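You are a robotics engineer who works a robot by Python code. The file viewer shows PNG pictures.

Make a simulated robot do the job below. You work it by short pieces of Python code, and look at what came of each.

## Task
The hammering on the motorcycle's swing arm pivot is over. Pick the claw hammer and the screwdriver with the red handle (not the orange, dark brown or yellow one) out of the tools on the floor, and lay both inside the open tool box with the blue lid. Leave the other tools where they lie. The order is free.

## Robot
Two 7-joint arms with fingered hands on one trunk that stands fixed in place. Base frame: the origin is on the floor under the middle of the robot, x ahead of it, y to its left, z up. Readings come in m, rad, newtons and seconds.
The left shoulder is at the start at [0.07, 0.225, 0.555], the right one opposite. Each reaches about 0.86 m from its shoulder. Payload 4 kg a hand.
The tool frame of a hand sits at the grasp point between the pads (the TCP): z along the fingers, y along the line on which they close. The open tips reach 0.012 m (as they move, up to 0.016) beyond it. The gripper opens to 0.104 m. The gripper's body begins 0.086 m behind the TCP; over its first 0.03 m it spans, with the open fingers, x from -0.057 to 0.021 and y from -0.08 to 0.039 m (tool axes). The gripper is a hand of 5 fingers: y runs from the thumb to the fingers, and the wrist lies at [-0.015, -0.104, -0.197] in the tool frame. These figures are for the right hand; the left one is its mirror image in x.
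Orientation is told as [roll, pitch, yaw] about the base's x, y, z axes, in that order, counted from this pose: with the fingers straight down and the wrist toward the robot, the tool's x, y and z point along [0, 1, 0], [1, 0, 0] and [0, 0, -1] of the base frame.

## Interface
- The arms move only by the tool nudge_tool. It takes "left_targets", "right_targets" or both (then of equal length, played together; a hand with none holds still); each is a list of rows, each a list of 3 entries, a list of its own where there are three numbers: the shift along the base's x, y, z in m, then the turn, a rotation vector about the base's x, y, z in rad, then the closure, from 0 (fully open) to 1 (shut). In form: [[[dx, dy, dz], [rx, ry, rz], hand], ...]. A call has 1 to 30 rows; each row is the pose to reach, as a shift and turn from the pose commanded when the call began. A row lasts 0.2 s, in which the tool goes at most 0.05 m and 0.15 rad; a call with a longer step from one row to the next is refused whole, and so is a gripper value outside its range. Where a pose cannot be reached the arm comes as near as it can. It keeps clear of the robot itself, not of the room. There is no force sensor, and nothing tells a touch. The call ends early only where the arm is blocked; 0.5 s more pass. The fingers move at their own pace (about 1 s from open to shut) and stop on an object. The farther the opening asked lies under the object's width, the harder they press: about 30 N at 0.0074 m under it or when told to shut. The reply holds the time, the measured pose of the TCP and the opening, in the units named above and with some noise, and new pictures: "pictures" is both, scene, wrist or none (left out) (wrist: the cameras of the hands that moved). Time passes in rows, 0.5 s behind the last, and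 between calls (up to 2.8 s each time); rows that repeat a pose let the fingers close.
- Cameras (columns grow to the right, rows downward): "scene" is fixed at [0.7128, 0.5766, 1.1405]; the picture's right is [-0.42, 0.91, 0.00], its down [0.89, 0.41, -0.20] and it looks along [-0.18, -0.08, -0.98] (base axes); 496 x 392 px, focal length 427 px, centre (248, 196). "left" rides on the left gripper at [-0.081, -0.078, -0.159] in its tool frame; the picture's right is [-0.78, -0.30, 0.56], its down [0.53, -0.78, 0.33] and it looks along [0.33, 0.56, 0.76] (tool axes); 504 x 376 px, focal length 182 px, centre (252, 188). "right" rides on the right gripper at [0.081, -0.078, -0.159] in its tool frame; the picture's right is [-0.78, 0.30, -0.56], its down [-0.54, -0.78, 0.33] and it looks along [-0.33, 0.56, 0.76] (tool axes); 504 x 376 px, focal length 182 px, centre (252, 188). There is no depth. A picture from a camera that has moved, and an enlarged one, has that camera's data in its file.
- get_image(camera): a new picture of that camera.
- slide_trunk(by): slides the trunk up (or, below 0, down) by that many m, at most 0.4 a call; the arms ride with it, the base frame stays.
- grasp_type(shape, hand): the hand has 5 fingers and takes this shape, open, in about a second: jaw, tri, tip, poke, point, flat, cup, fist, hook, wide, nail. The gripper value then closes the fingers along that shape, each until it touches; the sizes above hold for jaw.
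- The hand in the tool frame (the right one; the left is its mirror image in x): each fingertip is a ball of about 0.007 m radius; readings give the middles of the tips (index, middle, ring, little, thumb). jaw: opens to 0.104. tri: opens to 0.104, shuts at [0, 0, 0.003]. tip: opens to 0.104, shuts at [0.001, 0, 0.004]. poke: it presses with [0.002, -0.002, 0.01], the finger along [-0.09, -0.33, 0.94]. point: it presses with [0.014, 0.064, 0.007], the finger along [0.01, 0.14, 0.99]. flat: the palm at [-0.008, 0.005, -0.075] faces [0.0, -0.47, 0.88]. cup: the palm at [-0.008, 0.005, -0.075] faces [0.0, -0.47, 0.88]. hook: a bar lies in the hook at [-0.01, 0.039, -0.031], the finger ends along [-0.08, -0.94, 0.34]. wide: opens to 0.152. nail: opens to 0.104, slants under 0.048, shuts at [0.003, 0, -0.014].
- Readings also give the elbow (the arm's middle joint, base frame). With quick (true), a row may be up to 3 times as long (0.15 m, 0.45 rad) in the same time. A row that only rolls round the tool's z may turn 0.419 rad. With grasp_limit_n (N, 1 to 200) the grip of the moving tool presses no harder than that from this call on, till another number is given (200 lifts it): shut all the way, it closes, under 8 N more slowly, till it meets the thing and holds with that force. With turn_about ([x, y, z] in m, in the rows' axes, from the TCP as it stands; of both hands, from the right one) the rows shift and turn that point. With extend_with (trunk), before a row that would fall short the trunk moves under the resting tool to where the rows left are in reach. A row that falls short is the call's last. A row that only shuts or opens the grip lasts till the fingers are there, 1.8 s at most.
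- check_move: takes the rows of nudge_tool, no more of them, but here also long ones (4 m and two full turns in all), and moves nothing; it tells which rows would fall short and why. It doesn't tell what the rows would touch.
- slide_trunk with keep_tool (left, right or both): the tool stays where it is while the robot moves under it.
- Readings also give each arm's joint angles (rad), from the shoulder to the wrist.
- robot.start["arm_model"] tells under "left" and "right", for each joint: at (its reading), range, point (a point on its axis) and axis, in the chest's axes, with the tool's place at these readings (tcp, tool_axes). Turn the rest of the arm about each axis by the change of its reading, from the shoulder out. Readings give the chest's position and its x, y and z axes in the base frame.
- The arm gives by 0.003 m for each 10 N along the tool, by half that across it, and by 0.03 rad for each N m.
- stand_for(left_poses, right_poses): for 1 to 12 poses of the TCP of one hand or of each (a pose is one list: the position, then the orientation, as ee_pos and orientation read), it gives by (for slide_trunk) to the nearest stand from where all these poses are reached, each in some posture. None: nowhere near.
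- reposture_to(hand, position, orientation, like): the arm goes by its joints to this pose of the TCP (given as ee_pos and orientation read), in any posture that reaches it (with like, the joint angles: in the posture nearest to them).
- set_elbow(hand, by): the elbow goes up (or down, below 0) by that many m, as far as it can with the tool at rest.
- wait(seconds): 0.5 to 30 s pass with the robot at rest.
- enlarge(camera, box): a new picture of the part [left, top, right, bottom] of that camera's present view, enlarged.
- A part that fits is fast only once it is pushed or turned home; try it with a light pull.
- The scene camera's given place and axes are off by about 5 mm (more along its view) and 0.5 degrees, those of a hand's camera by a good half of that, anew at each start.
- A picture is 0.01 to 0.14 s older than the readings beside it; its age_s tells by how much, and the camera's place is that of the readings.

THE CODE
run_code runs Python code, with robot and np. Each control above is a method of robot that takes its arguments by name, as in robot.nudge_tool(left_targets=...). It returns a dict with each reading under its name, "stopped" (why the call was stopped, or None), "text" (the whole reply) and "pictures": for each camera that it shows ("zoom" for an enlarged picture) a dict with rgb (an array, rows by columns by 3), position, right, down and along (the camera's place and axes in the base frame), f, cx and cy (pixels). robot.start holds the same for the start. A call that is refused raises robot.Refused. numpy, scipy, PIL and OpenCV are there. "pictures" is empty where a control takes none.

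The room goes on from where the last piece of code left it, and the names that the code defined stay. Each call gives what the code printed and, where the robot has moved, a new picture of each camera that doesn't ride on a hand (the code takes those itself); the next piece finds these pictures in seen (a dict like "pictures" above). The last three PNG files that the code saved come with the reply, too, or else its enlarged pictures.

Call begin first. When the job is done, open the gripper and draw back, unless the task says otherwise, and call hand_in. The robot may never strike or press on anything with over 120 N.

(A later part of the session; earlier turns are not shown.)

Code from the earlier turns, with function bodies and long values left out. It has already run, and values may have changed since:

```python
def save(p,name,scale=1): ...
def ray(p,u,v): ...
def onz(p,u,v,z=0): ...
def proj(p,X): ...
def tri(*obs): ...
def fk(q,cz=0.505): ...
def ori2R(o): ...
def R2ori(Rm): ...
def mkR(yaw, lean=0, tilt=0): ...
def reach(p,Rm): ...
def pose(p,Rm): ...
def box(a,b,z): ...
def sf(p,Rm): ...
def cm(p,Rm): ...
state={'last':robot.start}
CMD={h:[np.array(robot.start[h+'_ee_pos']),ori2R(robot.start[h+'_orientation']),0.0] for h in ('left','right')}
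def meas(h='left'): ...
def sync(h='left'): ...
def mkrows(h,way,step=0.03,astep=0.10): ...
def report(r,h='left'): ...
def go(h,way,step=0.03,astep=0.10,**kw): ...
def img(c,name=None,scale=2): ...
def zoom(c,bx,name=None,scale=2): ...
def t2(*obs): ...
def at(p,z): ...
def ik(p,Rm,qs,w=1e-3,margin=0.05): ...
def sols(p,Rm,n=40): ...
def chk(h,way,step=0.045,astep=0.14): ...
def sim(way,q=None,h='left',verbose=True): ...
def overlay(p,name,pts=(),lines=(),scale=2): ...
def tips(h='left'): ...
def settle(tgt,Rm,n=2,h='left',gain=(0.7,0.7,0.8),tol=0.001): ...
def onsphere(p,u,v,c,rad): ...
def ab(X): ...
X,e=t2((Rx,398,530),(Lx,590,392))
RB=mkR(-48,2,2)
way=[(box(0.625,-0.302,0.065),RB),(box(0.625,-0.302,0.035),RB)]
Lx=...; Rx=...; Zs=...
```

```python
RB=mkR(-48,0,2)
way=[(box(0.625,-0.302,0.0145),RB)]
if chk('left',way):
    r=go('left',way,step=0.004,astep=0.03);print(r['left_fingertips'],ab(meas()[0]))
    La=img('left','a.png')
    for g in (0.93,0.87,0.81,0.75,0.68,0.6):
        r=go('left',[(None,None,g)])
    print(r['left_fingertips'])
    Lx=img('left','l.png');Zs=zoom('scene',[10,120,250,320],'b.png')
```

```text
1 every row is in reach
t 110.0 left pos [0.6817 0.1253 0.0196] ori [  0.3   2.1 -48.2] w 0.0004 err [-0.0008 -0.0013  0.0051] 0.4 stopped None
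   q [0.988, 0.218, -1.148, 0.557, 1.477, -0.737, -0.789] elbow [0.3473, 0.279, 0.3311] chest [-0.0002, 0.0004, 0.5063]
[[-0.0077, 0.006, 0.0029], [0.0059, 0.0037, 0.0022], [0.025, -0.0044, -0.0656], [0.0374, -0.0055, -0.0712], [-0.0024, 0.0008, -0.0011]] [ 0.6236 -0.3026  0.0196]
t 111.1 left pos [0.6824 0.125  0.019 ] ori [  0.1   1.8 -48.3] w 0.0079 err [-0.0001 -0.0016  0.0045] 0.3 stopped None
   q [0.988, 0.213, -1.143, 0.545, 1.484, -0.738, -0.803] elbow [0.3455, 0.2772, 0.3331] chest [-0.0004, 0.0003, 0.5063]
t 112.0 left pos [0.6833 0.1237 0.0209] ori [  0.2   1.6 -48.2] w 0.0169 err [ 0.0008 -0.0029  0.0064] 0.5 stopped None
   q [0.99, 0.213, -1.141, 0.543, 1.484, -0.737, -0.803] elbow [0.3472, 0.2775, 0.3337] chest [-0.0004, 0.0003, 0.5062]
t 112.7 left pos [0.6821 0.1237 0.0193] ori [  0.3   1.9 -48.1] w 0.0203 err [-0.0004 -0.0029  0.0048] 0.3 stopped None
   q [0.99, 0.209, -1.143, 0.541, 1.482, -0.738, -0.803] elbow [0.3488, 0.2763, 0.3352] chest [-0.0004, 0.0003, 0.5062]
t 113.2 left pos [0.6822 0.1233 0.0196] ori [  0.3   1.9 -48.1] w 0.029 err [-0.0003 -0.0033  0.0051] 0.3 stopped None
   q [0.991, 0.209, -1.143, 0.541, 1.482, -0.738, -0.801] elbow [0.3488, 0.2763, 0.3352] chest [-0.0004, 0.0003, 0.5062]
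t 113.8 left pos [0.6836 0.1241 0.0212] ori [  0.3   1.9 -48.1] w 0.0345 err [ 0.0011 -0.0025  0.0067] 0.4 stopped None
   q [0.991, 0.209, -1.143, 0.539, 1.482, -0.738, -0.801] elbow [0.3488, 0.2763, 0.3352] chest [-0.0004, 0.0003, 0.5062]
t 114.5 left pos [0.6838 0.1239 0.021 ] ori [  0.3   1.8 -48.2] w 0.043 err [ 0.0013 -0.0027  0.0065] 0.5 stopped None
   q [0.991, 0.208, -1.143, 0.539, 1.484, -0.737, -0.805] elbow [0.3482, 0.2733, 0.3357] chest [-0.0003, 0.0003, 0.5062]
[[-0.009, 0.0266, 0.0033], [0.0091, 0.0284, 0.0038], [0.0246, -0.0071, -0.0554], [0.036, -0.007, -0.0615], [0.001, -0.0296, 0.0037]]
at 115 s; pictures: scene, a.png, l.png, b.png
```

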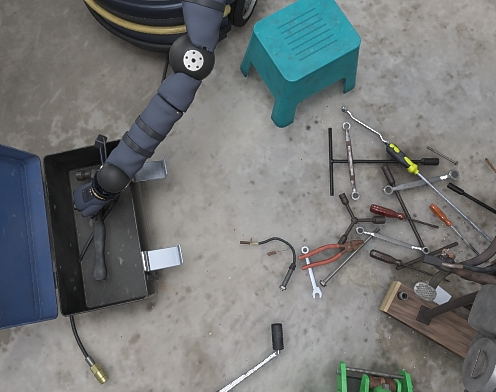

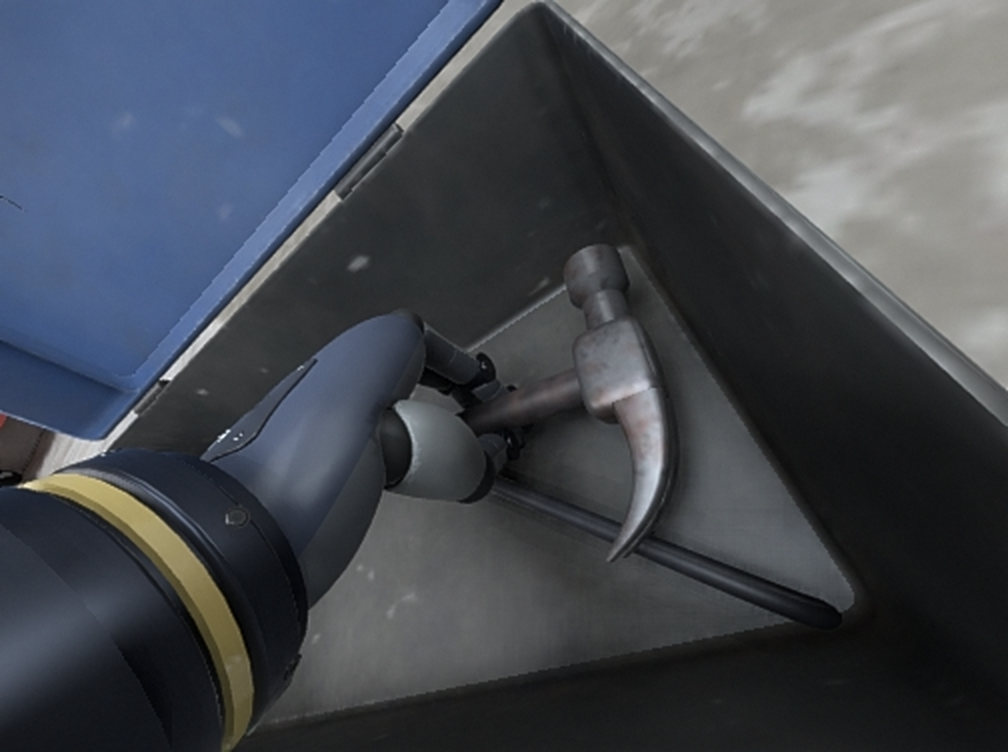

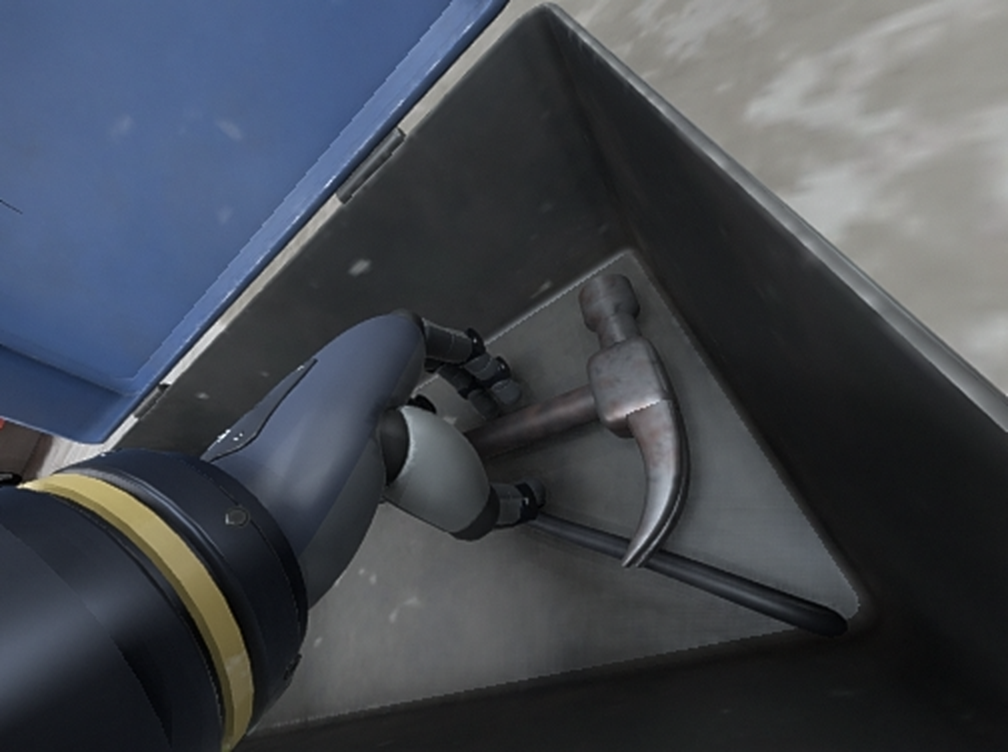

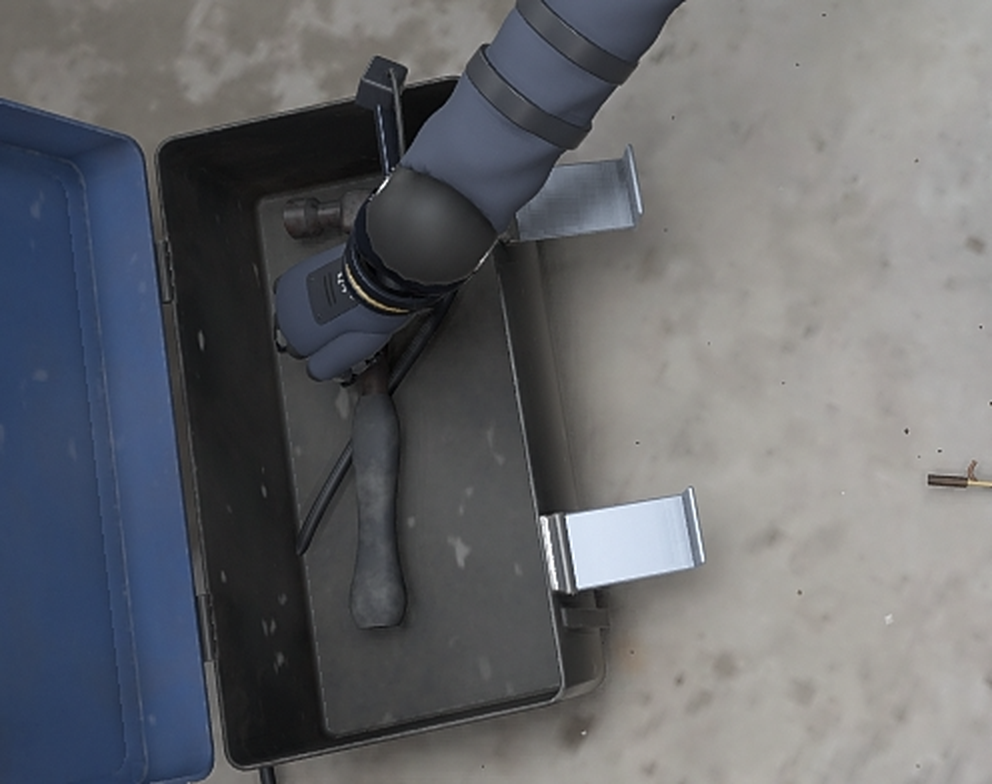

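```python
RB=mkR(-48,0,5)
r=go('left',[(box(0.625,-0.305,0.04),RB),(box(0.625,-0.305,0.10),RB),(box(0.625,-0.30,0.19),RB)],step=0.012)
Lx=img('left','l.png');Zs=zoom('scene',[10,120,250,320],'b.png')
```

```text
t 118.7 left pos [0.6804 0.1263 0.1905] ori [  0.2   4.7 -48.1] w 0.043 err [-0.001  -0.0019  0.0005] 0.4 stopped None
   q [1.227, 0.447, -1.255, 1.058, 1.391, -1.014, -0.326] elbow [0.3578, 0.3512, 0.4074] chest [0.0, -0.0008, 0.5042]
at 119 s; pictures: scene, l.png, b.png
```

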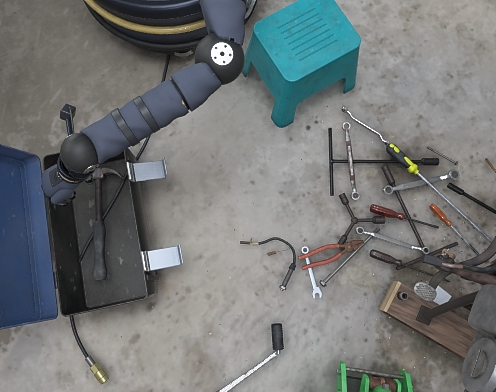

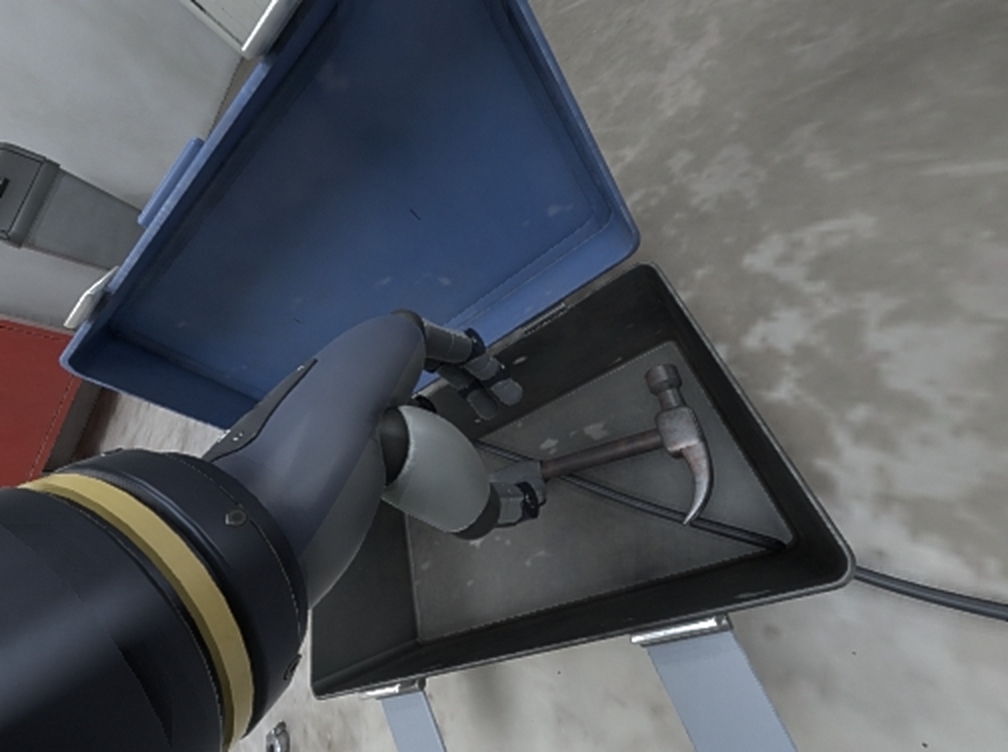

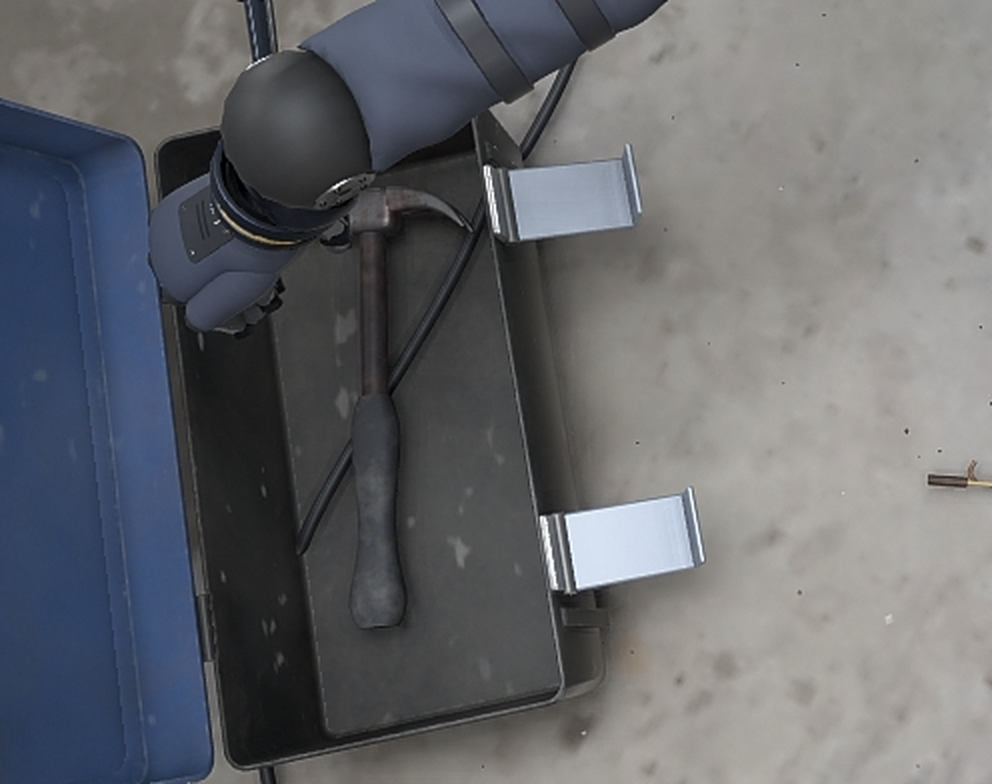

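```python
S2=img('scene');ZS=zoom('scene',[235,0,385,130],'a.png')
ZM2=zoom('scene',[335,180,420,247],'b.png')
print([onz(S2,u,v,0.21) for u,v in ((290,81),(255,25),(361,38))])
for y in (0.80,0.81,0.82):
    for args in ((8,18,0),(8,22,0),(8,26,0),(8,22,-8),(0,22,0),(0,26,0)):
        print(y,args,round(reach([0.39,y,0.013],mkR(*args))[1],4))
```

```text
[array([0.2491, 0.4714, 0.21  ]), array([0.1506, 0.3358, 0.21  ]), array([0.0753, 0.5816, 0.21  ])]
0.8 (8, 18, 0) 0.636
0.8 (8, 22, 0) 0.6279
0.8 (8, 26, 0) 0.6206
0.8 (8, 22, -8) 0.6282
0.8 (0, 22, 0) 0.6358
0.8 (0, 26, 0) 0.6276
0.81 (8, 18, 0) 0.6441
0.81 (8, 22, 0) 0.6359
0.81 (8, 26, 0) 0.6285
0.81 (8, 22, -8) 0.6363
0.81 (0, 22, 0) 0.6439
0.81 (0, 26, 0) 0.6356
0.82 (8, 18, 0) 0.6523
0.82 (8, 22, 0) 0.644
0.82 (8, 26, 0) 0.6365
0.82 (8, 22, -8) 0.6444
0.82 (0, 22, 0) 0.6521
0.82 (0, 26, 0) 0.6437
at 119 s; pictures: a.png, b.png
```

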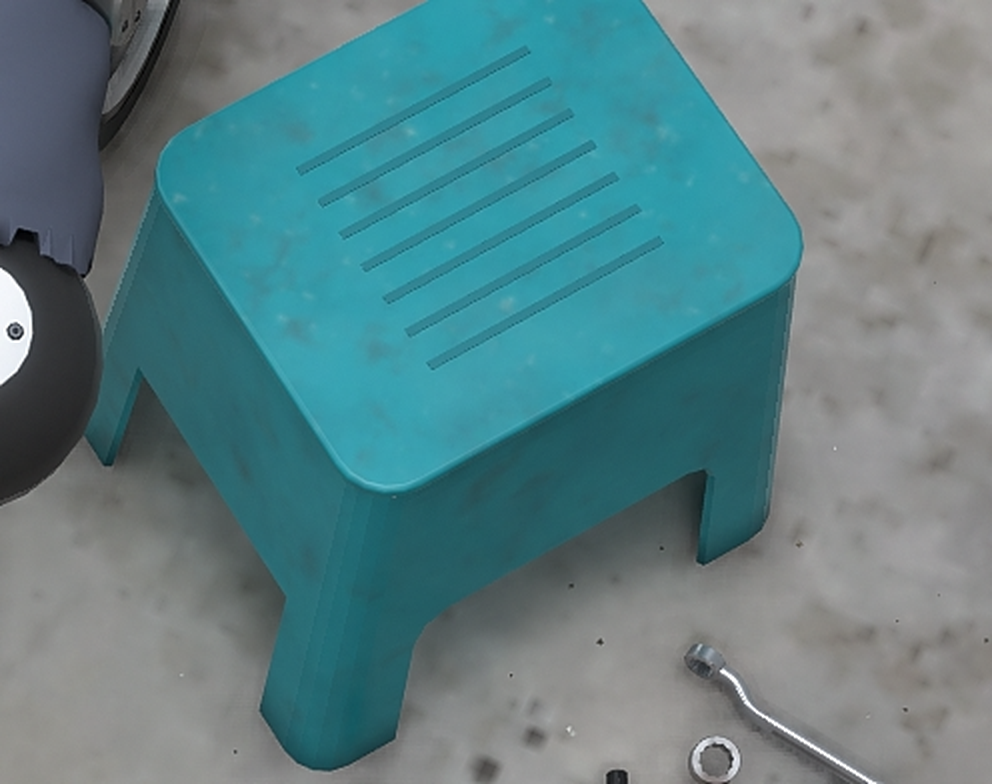

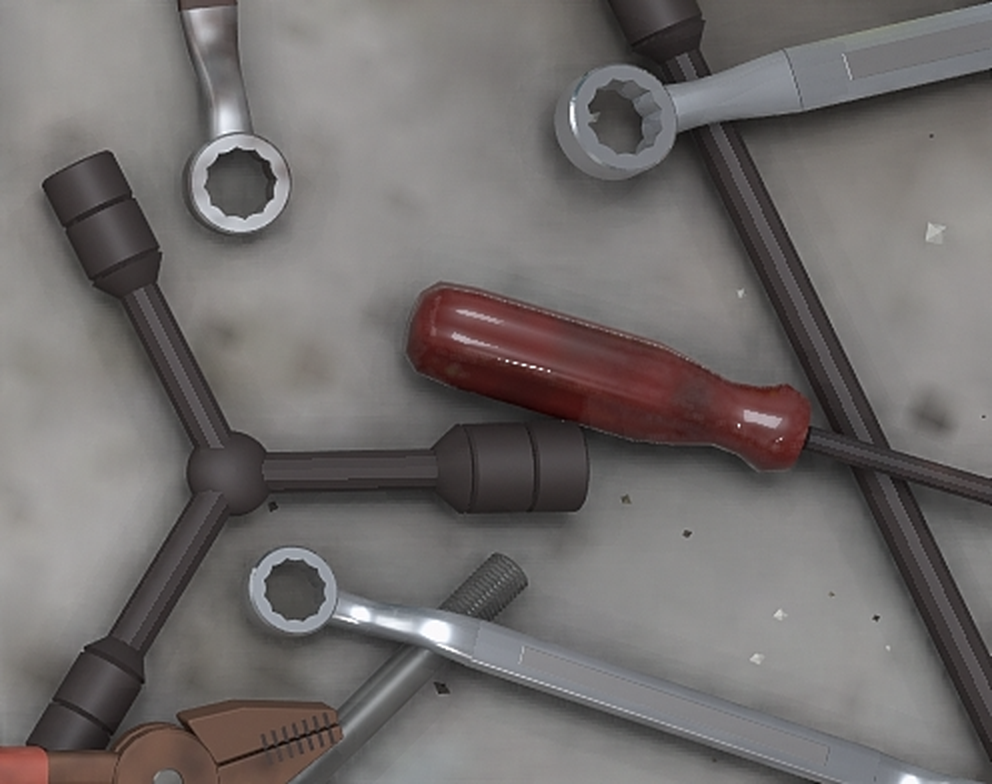

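```python
way=[([0.62,0.30,0.23],mkR(-35)),([0.56,0.50,0.21],mkR(-5,5))]
if chk('left',way): r=go('left',way,step=0.025,astep=0.07)
r=robot.grasp_type(shape='tip',hand='left');state['last']=r;CMD['left'][2]=0.0;print(r['left_fingertips'],r['left_grip_width'])
r=go('left',[(None,None,0.6)]);print(r['left_fingertips'])
RS=mkR(8,23,0)
way=[([0.46,0.70,0.17],mkR(8,15)),([0.41,0.78,0.12],RS)]
if chk('left',way+[([0.395,0.802,0.05],RS),([0.395,0.802,0.012],RS)]):
    r=go('left',way,step=0.02,astep=0.06)
    Lx=img('left','l.png')
```

```text
10 every row is in reach
t 122.7 left pos [0.5619 0.4977 0.2115] ori [ 5.1 -0.1 -5.4] w 0.043 err [ 0.0019 -0.0023  0.0015] 0.4 stopped None
   q [0.997, 1.337, -1.162, 1.538, 1.271, -0.778, 0.145] elbow [0.1547, 0.5424, 0.4591] chest [0.0, -0.0008, 0.5043]
[[0.0008, 0.0571, 0.0032], [0.0095, -0.0038, -0.0454], [0.0246, -0.0071, -0.0554], [0.036, -0.007, -0.0615], [0.0006, -0.0597, 0.0022]] 0.1018
t 124.9 left pos [0.562  0.4977 0.2114] ori [ 5.2 -0.2 -5.4] w 0.0392 err [ 0.002  -0.0023  0.0014] 0.5 stopped None
   q [0.997, 1.337, -1.164, 1.538, 1.269, -0.778, 0.145] elbow [0.1563, 0.5412, 0.4601] chest [0.0, -0.0008, 0.5043]
[[-0.0007, 0.025, 0.0035], [0.0093, -0.0039, -0.0465], [0.0247, -0.0073, -0.056], [0.036, -0.007, -0.0615], [-0.0005, -0.027, 0.0033]]
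12 every row is in reach
t 129.1 left pos [0.4089 0.7779 0.123 ] ori [23.2  0.1  7.8] w 0.0415 err [-0.0011 -0.0021  0.003 ] 0.3 stopped None
   q [0.66, 1.515, -1.311, 1.089, 1.6, -0.248, -0.293] elbow [0.0988, 0.5531, 0.4743] chest [0.0, -0.0008, 0.5043]
at 129 s; pictures: scene, l.png
```

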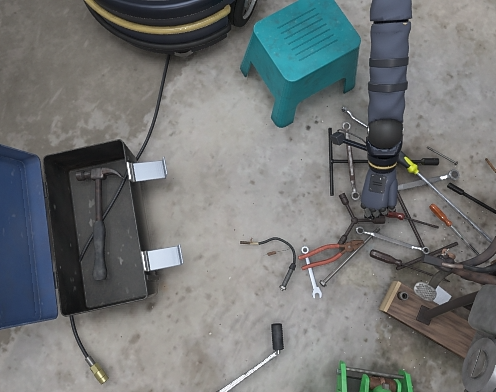

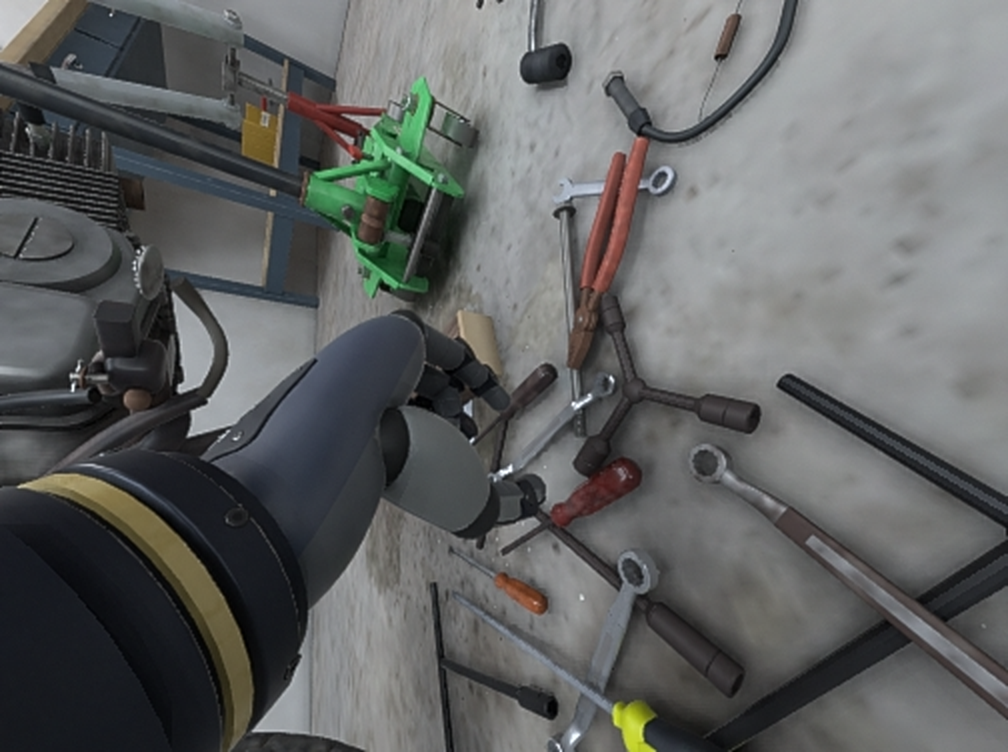

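```python
ZH1=zoom('left',[245,185,365,290])
sb=onz(ZM2,410/2,330/2,0.0115);sn=onz(ZM2,808/2,438/2,0.0125);print(sb,sn)
sd=(sn-sb);sd[2]=0;sd/=np.linalg.norm(sd);sv=np.array([sd[1],-sd[0],0]);print(np.degrees(np.arctan2(sd[1],sd[0])))
ycorner=onz(ZM2,458/2,425/2,0.0095);yarm=onz(ZM2,400/2,450/2,0.0095);print('Y corner',(ycorner-sb)@sd,(ycorner-sb)@sv,'arm',(yarm-sb)@sd,(yarm-sb)@sv)
r=go('left',[(at(sb+0.009*sd,0.05),RS)],step=0.015)
ZH2=zoom('left',[220,165,340,275]);overlay(ZH2,'o.png',tips()+[sb,sn,ycorner,yarm],[(sb,sn),(sb+0.0114*sv,sn+0.0114*sv),(sb-0.0114*sv,sn-0.0114*sv)])
overlay(ZH1,'o1.png',[sb,sn,ycorner,yarm],[(sb,sn),(sb+0.0114*sv,sn+0.0114*sv),(sb-0.0114*sv,sn-0.0114*sv)])
```

```text
[0.3976 0.792  0.0115] [0.3831 0.8837 0.0125]
99.00096655184579
Y corner 0.01586198248187375 0.018136274958255854 arm 0.004316086469846807 0.02741637800497975
t 131.1 left pos [0.3952 0.7979 0.0535] ori [23.2  0.1  7.8] w 0.0415 err [-0.001  -0.003   0.0035] 0.3 stopped None
   q [0.4, 1.309, -1.065, 0.777, 2.192, -0.215, -0.986] elbow [0.1156, 0.5389, 0.4147] chest [-0.0001, -0.0008, 0.5043]
at 131 s; pictures: scene, o.png, o1.png
```

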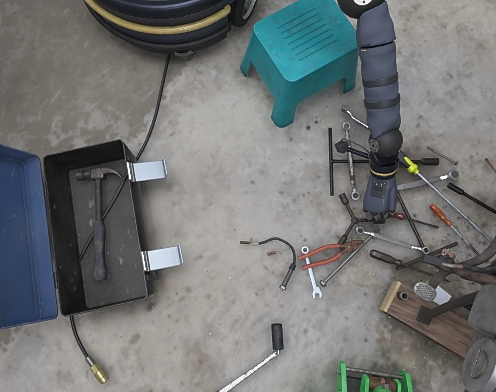

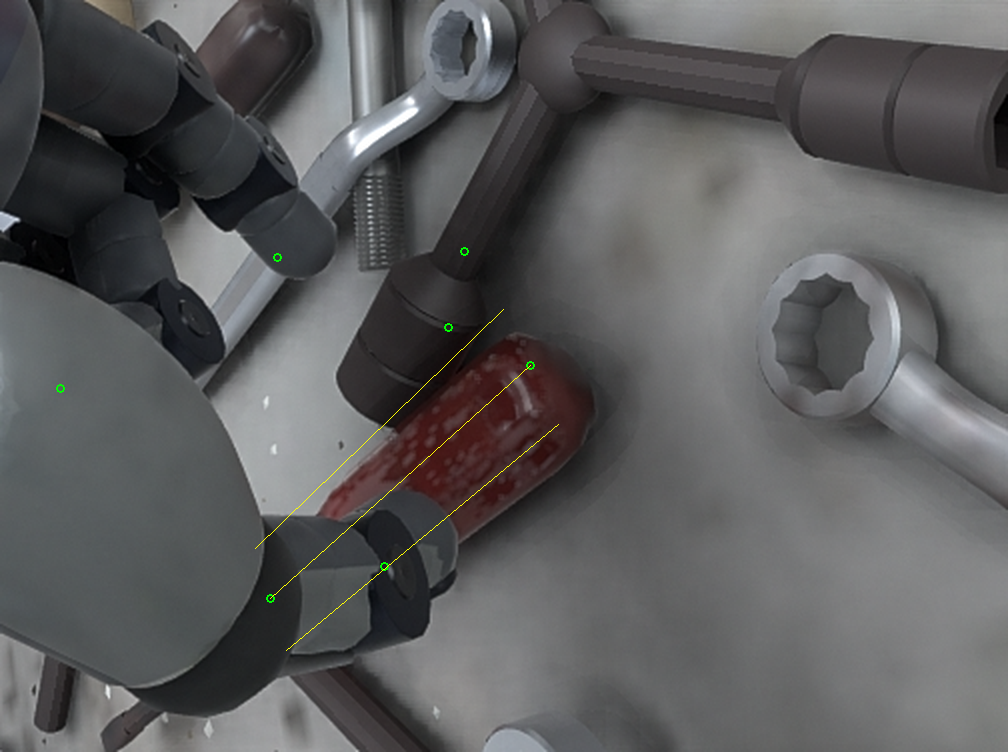

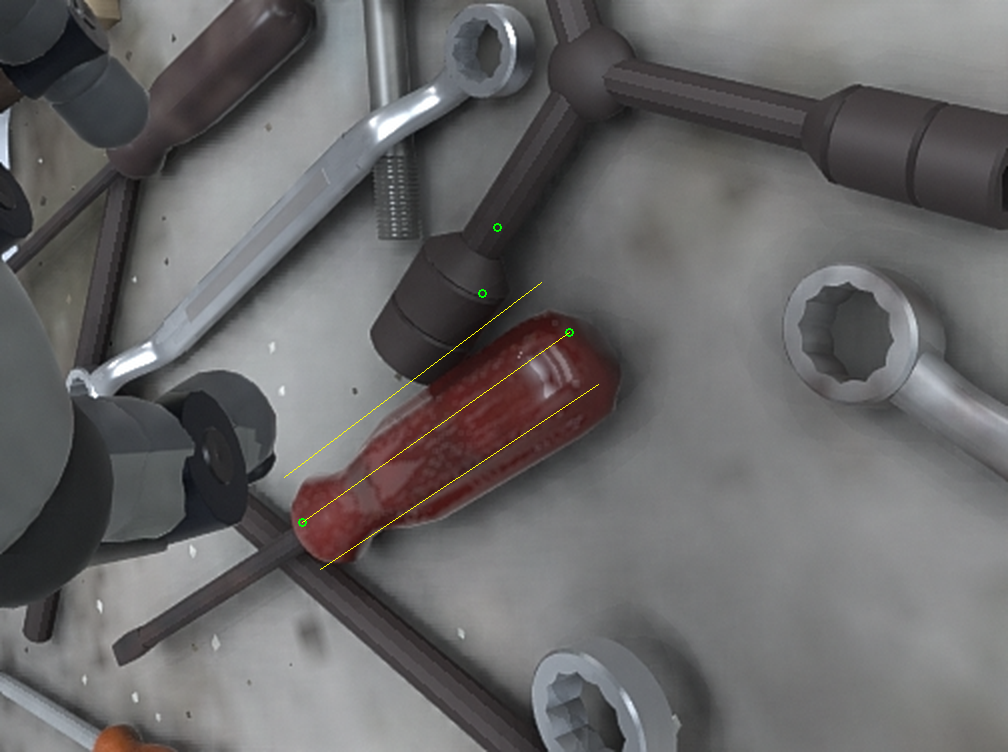

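```python
def P(p,u,v,z): return onz(p,u/2,v/2,z)
def rel(X): return np.array([(X-sb)@sd,(X-sb)@sv,X[2]])
print('axis o1',rel(P(ZH1,565,371,.0115)),rel(P(ZH1,412,473,.0115)),rel(P(ZH1,335,520,.012)))
print('axis o',rel(P(ZH2,535,404,.0115)),rel(P(ZH2,440,488,.0115)))
print('butt end',rel(P(ZH1,592,352,.0115)),rel(P(ZH2,562,378,.0115)))
print('hub',rel(P(ZH1,592,73,.0095)),rel(P(ZH2,567,58,.0095)),rel(P(ZM2,228,473,.0095)))
print('socket neck',rel(P(ZH1,484,247,.0095)),rel(P(ZH2,457,268,.0095)),rel(P(ZM2,438,467,.0095)))
print('socket shoulder centre',rel(P(ZH1,462,275,.0095)),rel(P(ZH2,437,298,.0095)),rel(P(ZM2,460,468,.0095)))
it=tips()[0];o,d=ray(ZH2,295/2,238/2);print('index reading',rel(it),'seen',rel(o+d*np.linalg.norm(it-o)))
print(state['last']['left_fingertips'],rel(meas()[0]))
```

```text
axis o1 [ 0.0054 -0.0056  0.0115] [ 0.0544 -0.0049  0.0115] [ 0.0825 -0.0038  0.012 ]
axis o [ 0.0027 -0.0059  0.0115] [ 0.0321 -0.0061  0.0115]
butt end [-0.0024 -0.0056  0.0115] [-0.005  -0.0056  0.0115]
hub [-0.0339  0.0399  0.0095] [-0.0354  0.0395  0.0095] [-0.0324  0.0433  0.0095]
socket neck [0.0098 0.0259 0.0095] [0.0077 0.026  0.0095] [0.0135 0.0289 0.0095]
socket shoulder centre [0.0185 0.0242 0.0095] [0.0155 0.0246 0.0095] [0.0184 0.0277 0.0095]
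index reading [0.0072 0.0257 0.0502] seen [0.0039 0.0274 0.0479]
[[0.0002, 0.0271, 0.0036], [0.0093, -0.0039, -0.0465], [0.0241, -0.007, -0.0552], [0.036, -0.007, -0.0615], [-0.0007, -0.0275, 0.0022]] [ 0.0062 -0.0014  0.0535]
at 131 s; pictures: none, as the robot has not moved
```

```python
def W(s,v,z): return at(sb+s*sd+v*sv,z)
r=go('left',[(None,None,0.69)]);print(r['left_fingertips'])
ti=np.array([0,0.0228,0.0036])
def tcp_for(ball): return ball-RS@ti
tg=tcp_for(W(0.0085,0.0135,0.027));print(tg)
r=go('left',[(tg+np.array([0.001,0.002,-0.002]),RS)],step=0.008)
settle(tg,RS,1)
print([rel(t) for t in tips()])
ZH3=zoom('left',[220,165,340,275]);overlay(ZH3,'o.png',tips()+[W(0.0085,0.0135,0.012)],[(W(0,-0.006,.0115),W(0.09,-0.005,.0115))])
```

```text
t 132.0 left pos [0.3952 0.7979 0.0534] ori [23.2  0.1  7.8] w 0.0286 err [-0.001  -0.003   0.0034] 0.3 stopped None
   q [0.4, 1.309, -1.065, 0.777, 2.192, -0.215, -0.984] elbow [0.1156, 0.5389, 0.4147] chest [0.0, -0.0007, 0.5043]
[[0.0003, 0.0197, 0.0045], [0.0093, -0.0034, -0.0476], [0.0246, -0.007, -0.0559], [0.036, -0.007, -0.0615], [0.0002, -0.0199, 0.002]]
[0.3872 0.798  0.0303]
t 133.1 left pos [0.3874 0.7979 0.0296] ori [23.2  0.1  7.8] w 0.0312 err [-0.0008 -0.0021  0.0013] 0.3 stopped None
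   q [0.326, 1.243, -0.948, 0.698, 2.26, -0.227, -1.127] elbow [0.1212, 0.5313, 0.3927] chest [0.0, -0.0008, 0.5043]
[array([0.0085, 0.013 , 0.0259]), array([-0.0035, -0.0132,  0.0761]), array([ 0.0082, -0.0156,  0.0902]), array([ 0.0163, -0.0172,  0.1004]), array([ 0.0092, -0.0334,  0.0263])]
at 133 s; pictures: scene, o.png
```

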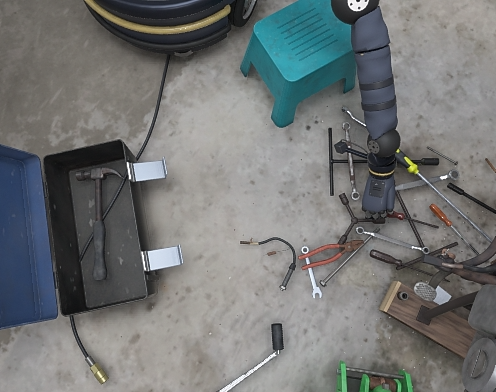

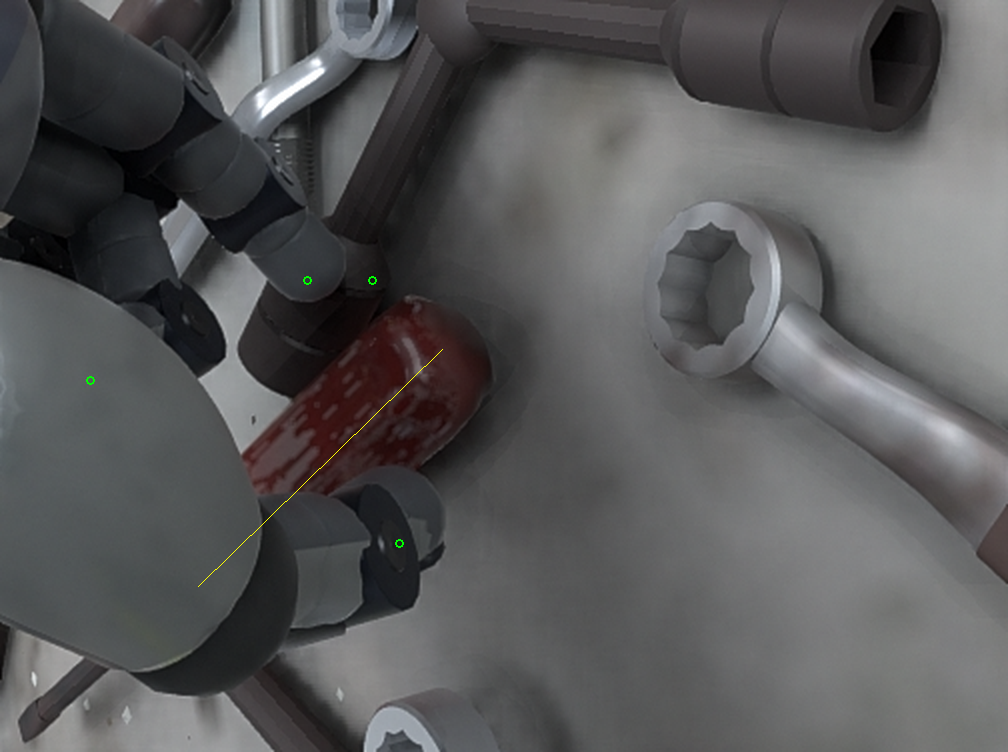

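```python
r=go('left',[(CMD['left'][0]-0.0015*sd+np.array([0,0,-0.0145]),RS)],step=0.003)
print([rel(t) for t in tips()])
ZH4=zoom('left',[220,165,340,275]);overlay(ZH4,'o.png',tips()+[W(0.0085,0.0135,0.012)],[(W(0,-0.006,.0115),W(0.09,-0.005,.0115))])
Zs=zoom('scene',[335,180,420,247],'b.png')
```

```text
t 134.5 left pos [0.387  0.798  0.0165] ori [23.2  0.1  7.8] w 0.0324 err [-0.0014 -0.0005  0.0027] 0.3 stopped None
   q [0.314, 1.194, -0.894, 0.641, 2.272, -0.243, -1.197] elbow [0.1226, 0.5254, 0.3792] chest [-0.0001, -0.0008, 0.5043]
[array([0.0087, 0.0126, 0.0128]), array([-0.0034, -0.0135,  0.063 ]), array([ 0.0084, -0.016 ,  0.0771]), array([ 0.0164, -0.0176,  0.0873]), array([ 0.0094, -0.0338,  0.0132])]
at 135 s; pictures: scene, o.png, b.png
```

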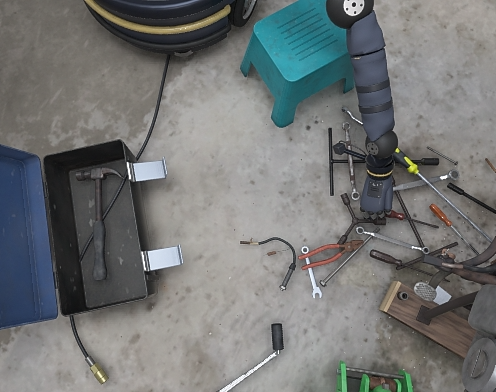

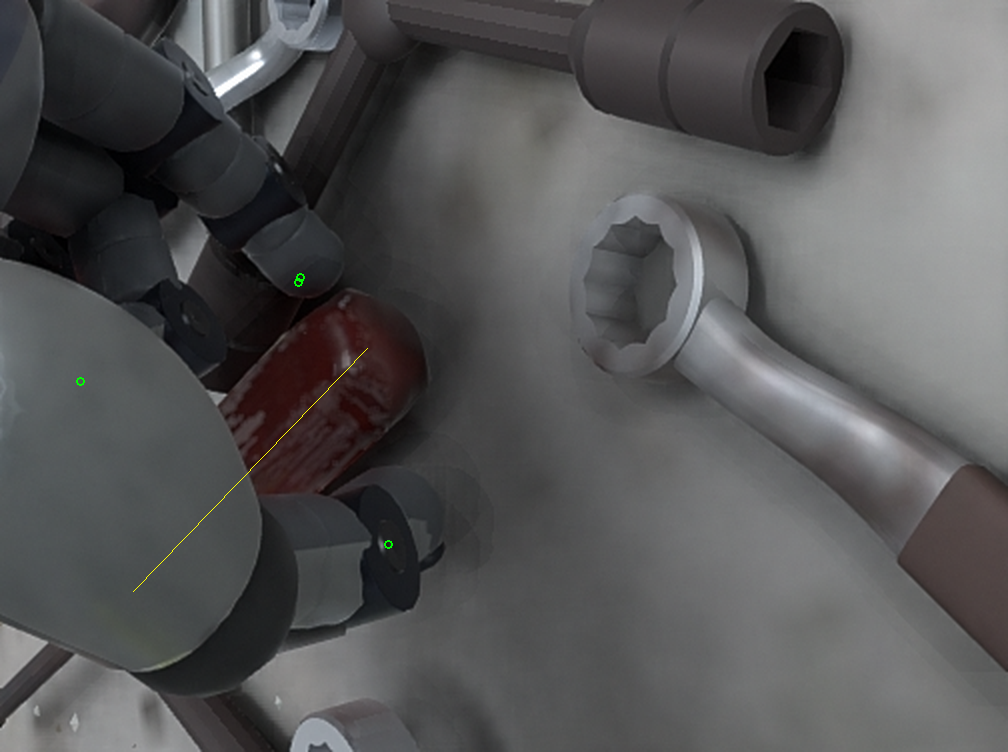

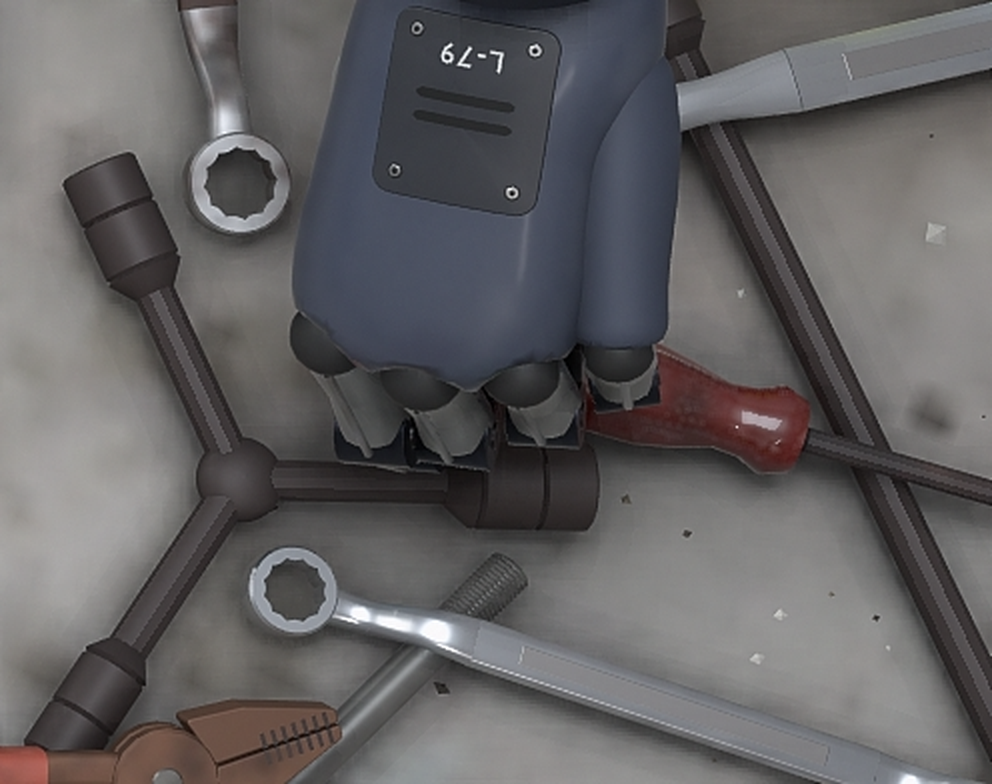

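```python
r=go('left',[(CMD['left'][0]+0.002*sd-0.002*sv+np.array([0,0,-0.002]),RS)],step=0.002)
r=go('left',[(None,None,0.74),(None,None,0.8),(None,None,1.0),(None,None,1.0)],grasp_limit_n=12)
print([rel(t) for t in tips()])
ZH4=zoom('left',[220,165,340,275]);overlay(ZH4,'o.png',tips(),[(W(0,-0.006,.0115),W(0.09,-0.005,.0115))])
Zs=zoom('scene',[335,170,455,265],'b.png')
```

```text
t 135.5 left pos [0.3864 0.7989 0.0139] ori [23.2  0.1  7.8] w 0.0321 err [ 0.0003 -0.0013  0.0021] 0.3 stopped None
   q [0.312, 1.173, -0.862, 0.606, 2.281, -0.26, -1.237] elbow [0.1277, 0.5231, 0.373] chest [0.0, -0.0008, 0.5043]
t 137.5 left pos [0.3864 0.799  0.0141] ori [23.2  0.1  7.8] w 0.0217 err [ 0.0003 -0.0012  0.0023] 0.3 stopped None
   q [0.314, 1.173, -0.866, 0.607, 2.278, -0.258, -1.232] elbow [0.1277, 0.5231, 0.373] chest [-0.0001, -0.0008, 0.5043]
[array([0.0081, 0.0062, 0.0109]), array([-0.0065, -0.014 ,  0.0707]), array([ 0.0059, -0.015 ,  0.0837]), array([ 0.0144, -0.0163,  0.0933]), array([ 0.0101, -0.0277,  0.0119])]
at 138 s; pictures: scene, o.png, b.png
```

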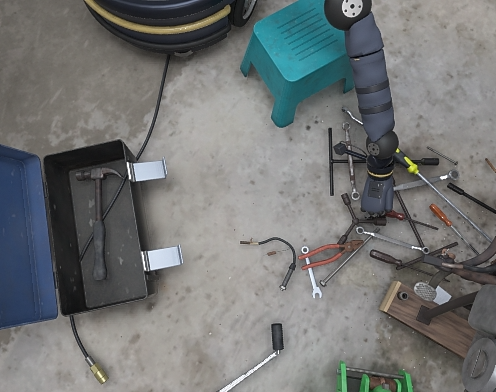

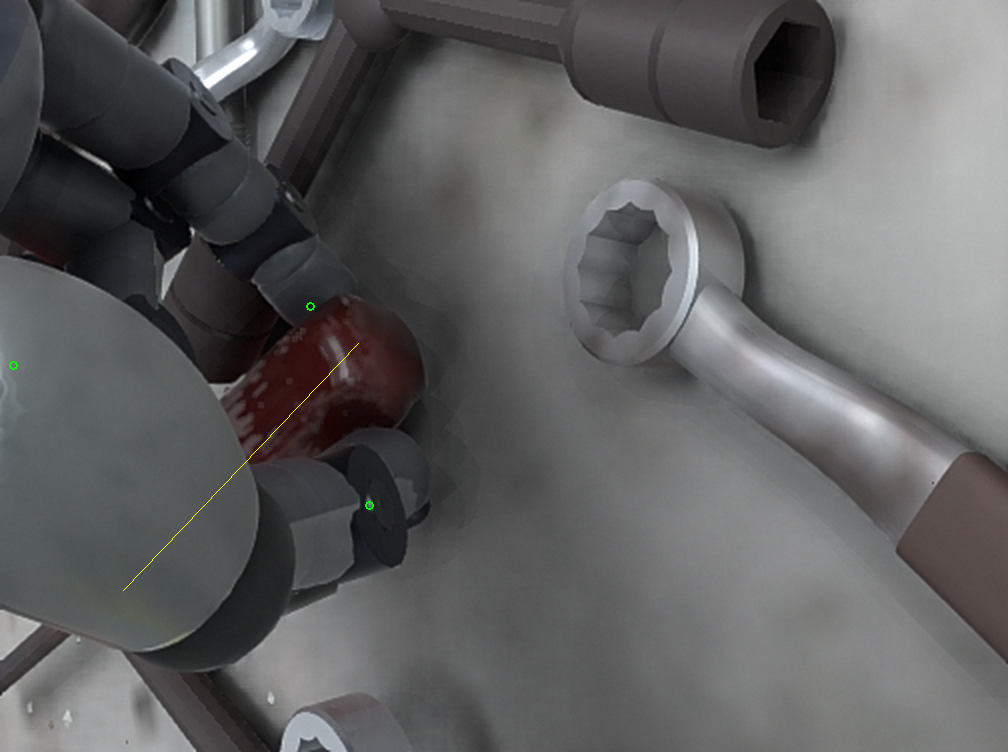

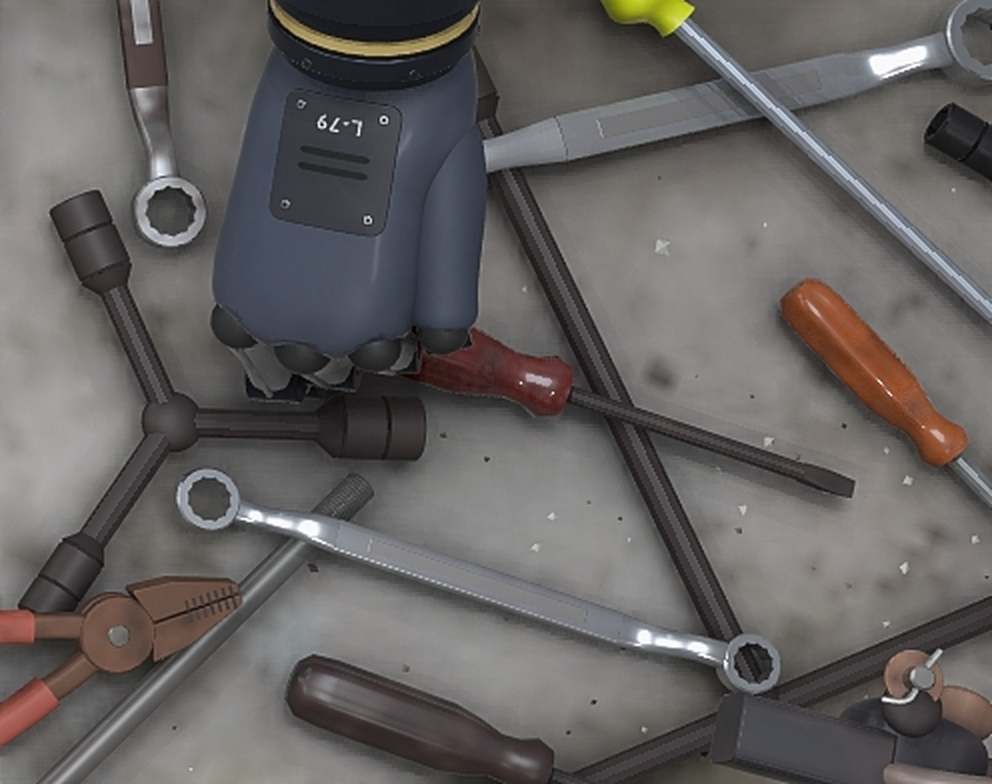

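```python
Za=zoom('left',[190,165,340,290],'a.png')
c=CMD['left'][0].copy()
r=go('left',[(c+np.array([0,0,0.008])-0.003*sv,RS),(c+np.array([0,0,0.010])-0.007*sv-0.026*sd,RS)],step=0.003,grasp_limit_n=18)
print([rel(t) for t in tips()])
Zb=zoom('left',[190,165,340,290],'b.png')
Zs=zoom('scene',[335,170,455,265],'c.png')
```

```text
t 140.2 left pos [0.3816 0.7717 0.0222] ori [23.2  0.1  7.8] w 0.0199 err [-0.0017 -0.0017  0.0004] 0.3 stopped None
   q [0.421, 1.33, -1.25, 0.887, 2.281, -0.068, -0.953] elbow [0.1143, 0.5403, 0.4198] chest [0.0, -0.0007, 0.5041]
[array([-0.0163, -0.0041,  0.0198]), array([-0.0327, -0.023 ,  0.0788]), array([-0.0203, -0.024 ,  0.0918]), array([-0.0118, -0.0253,  0.1014]), array([-0.0173, -0.0359,  0.0191])]
at 140 s; pictures: scene, a.png, b.png, c.png
```

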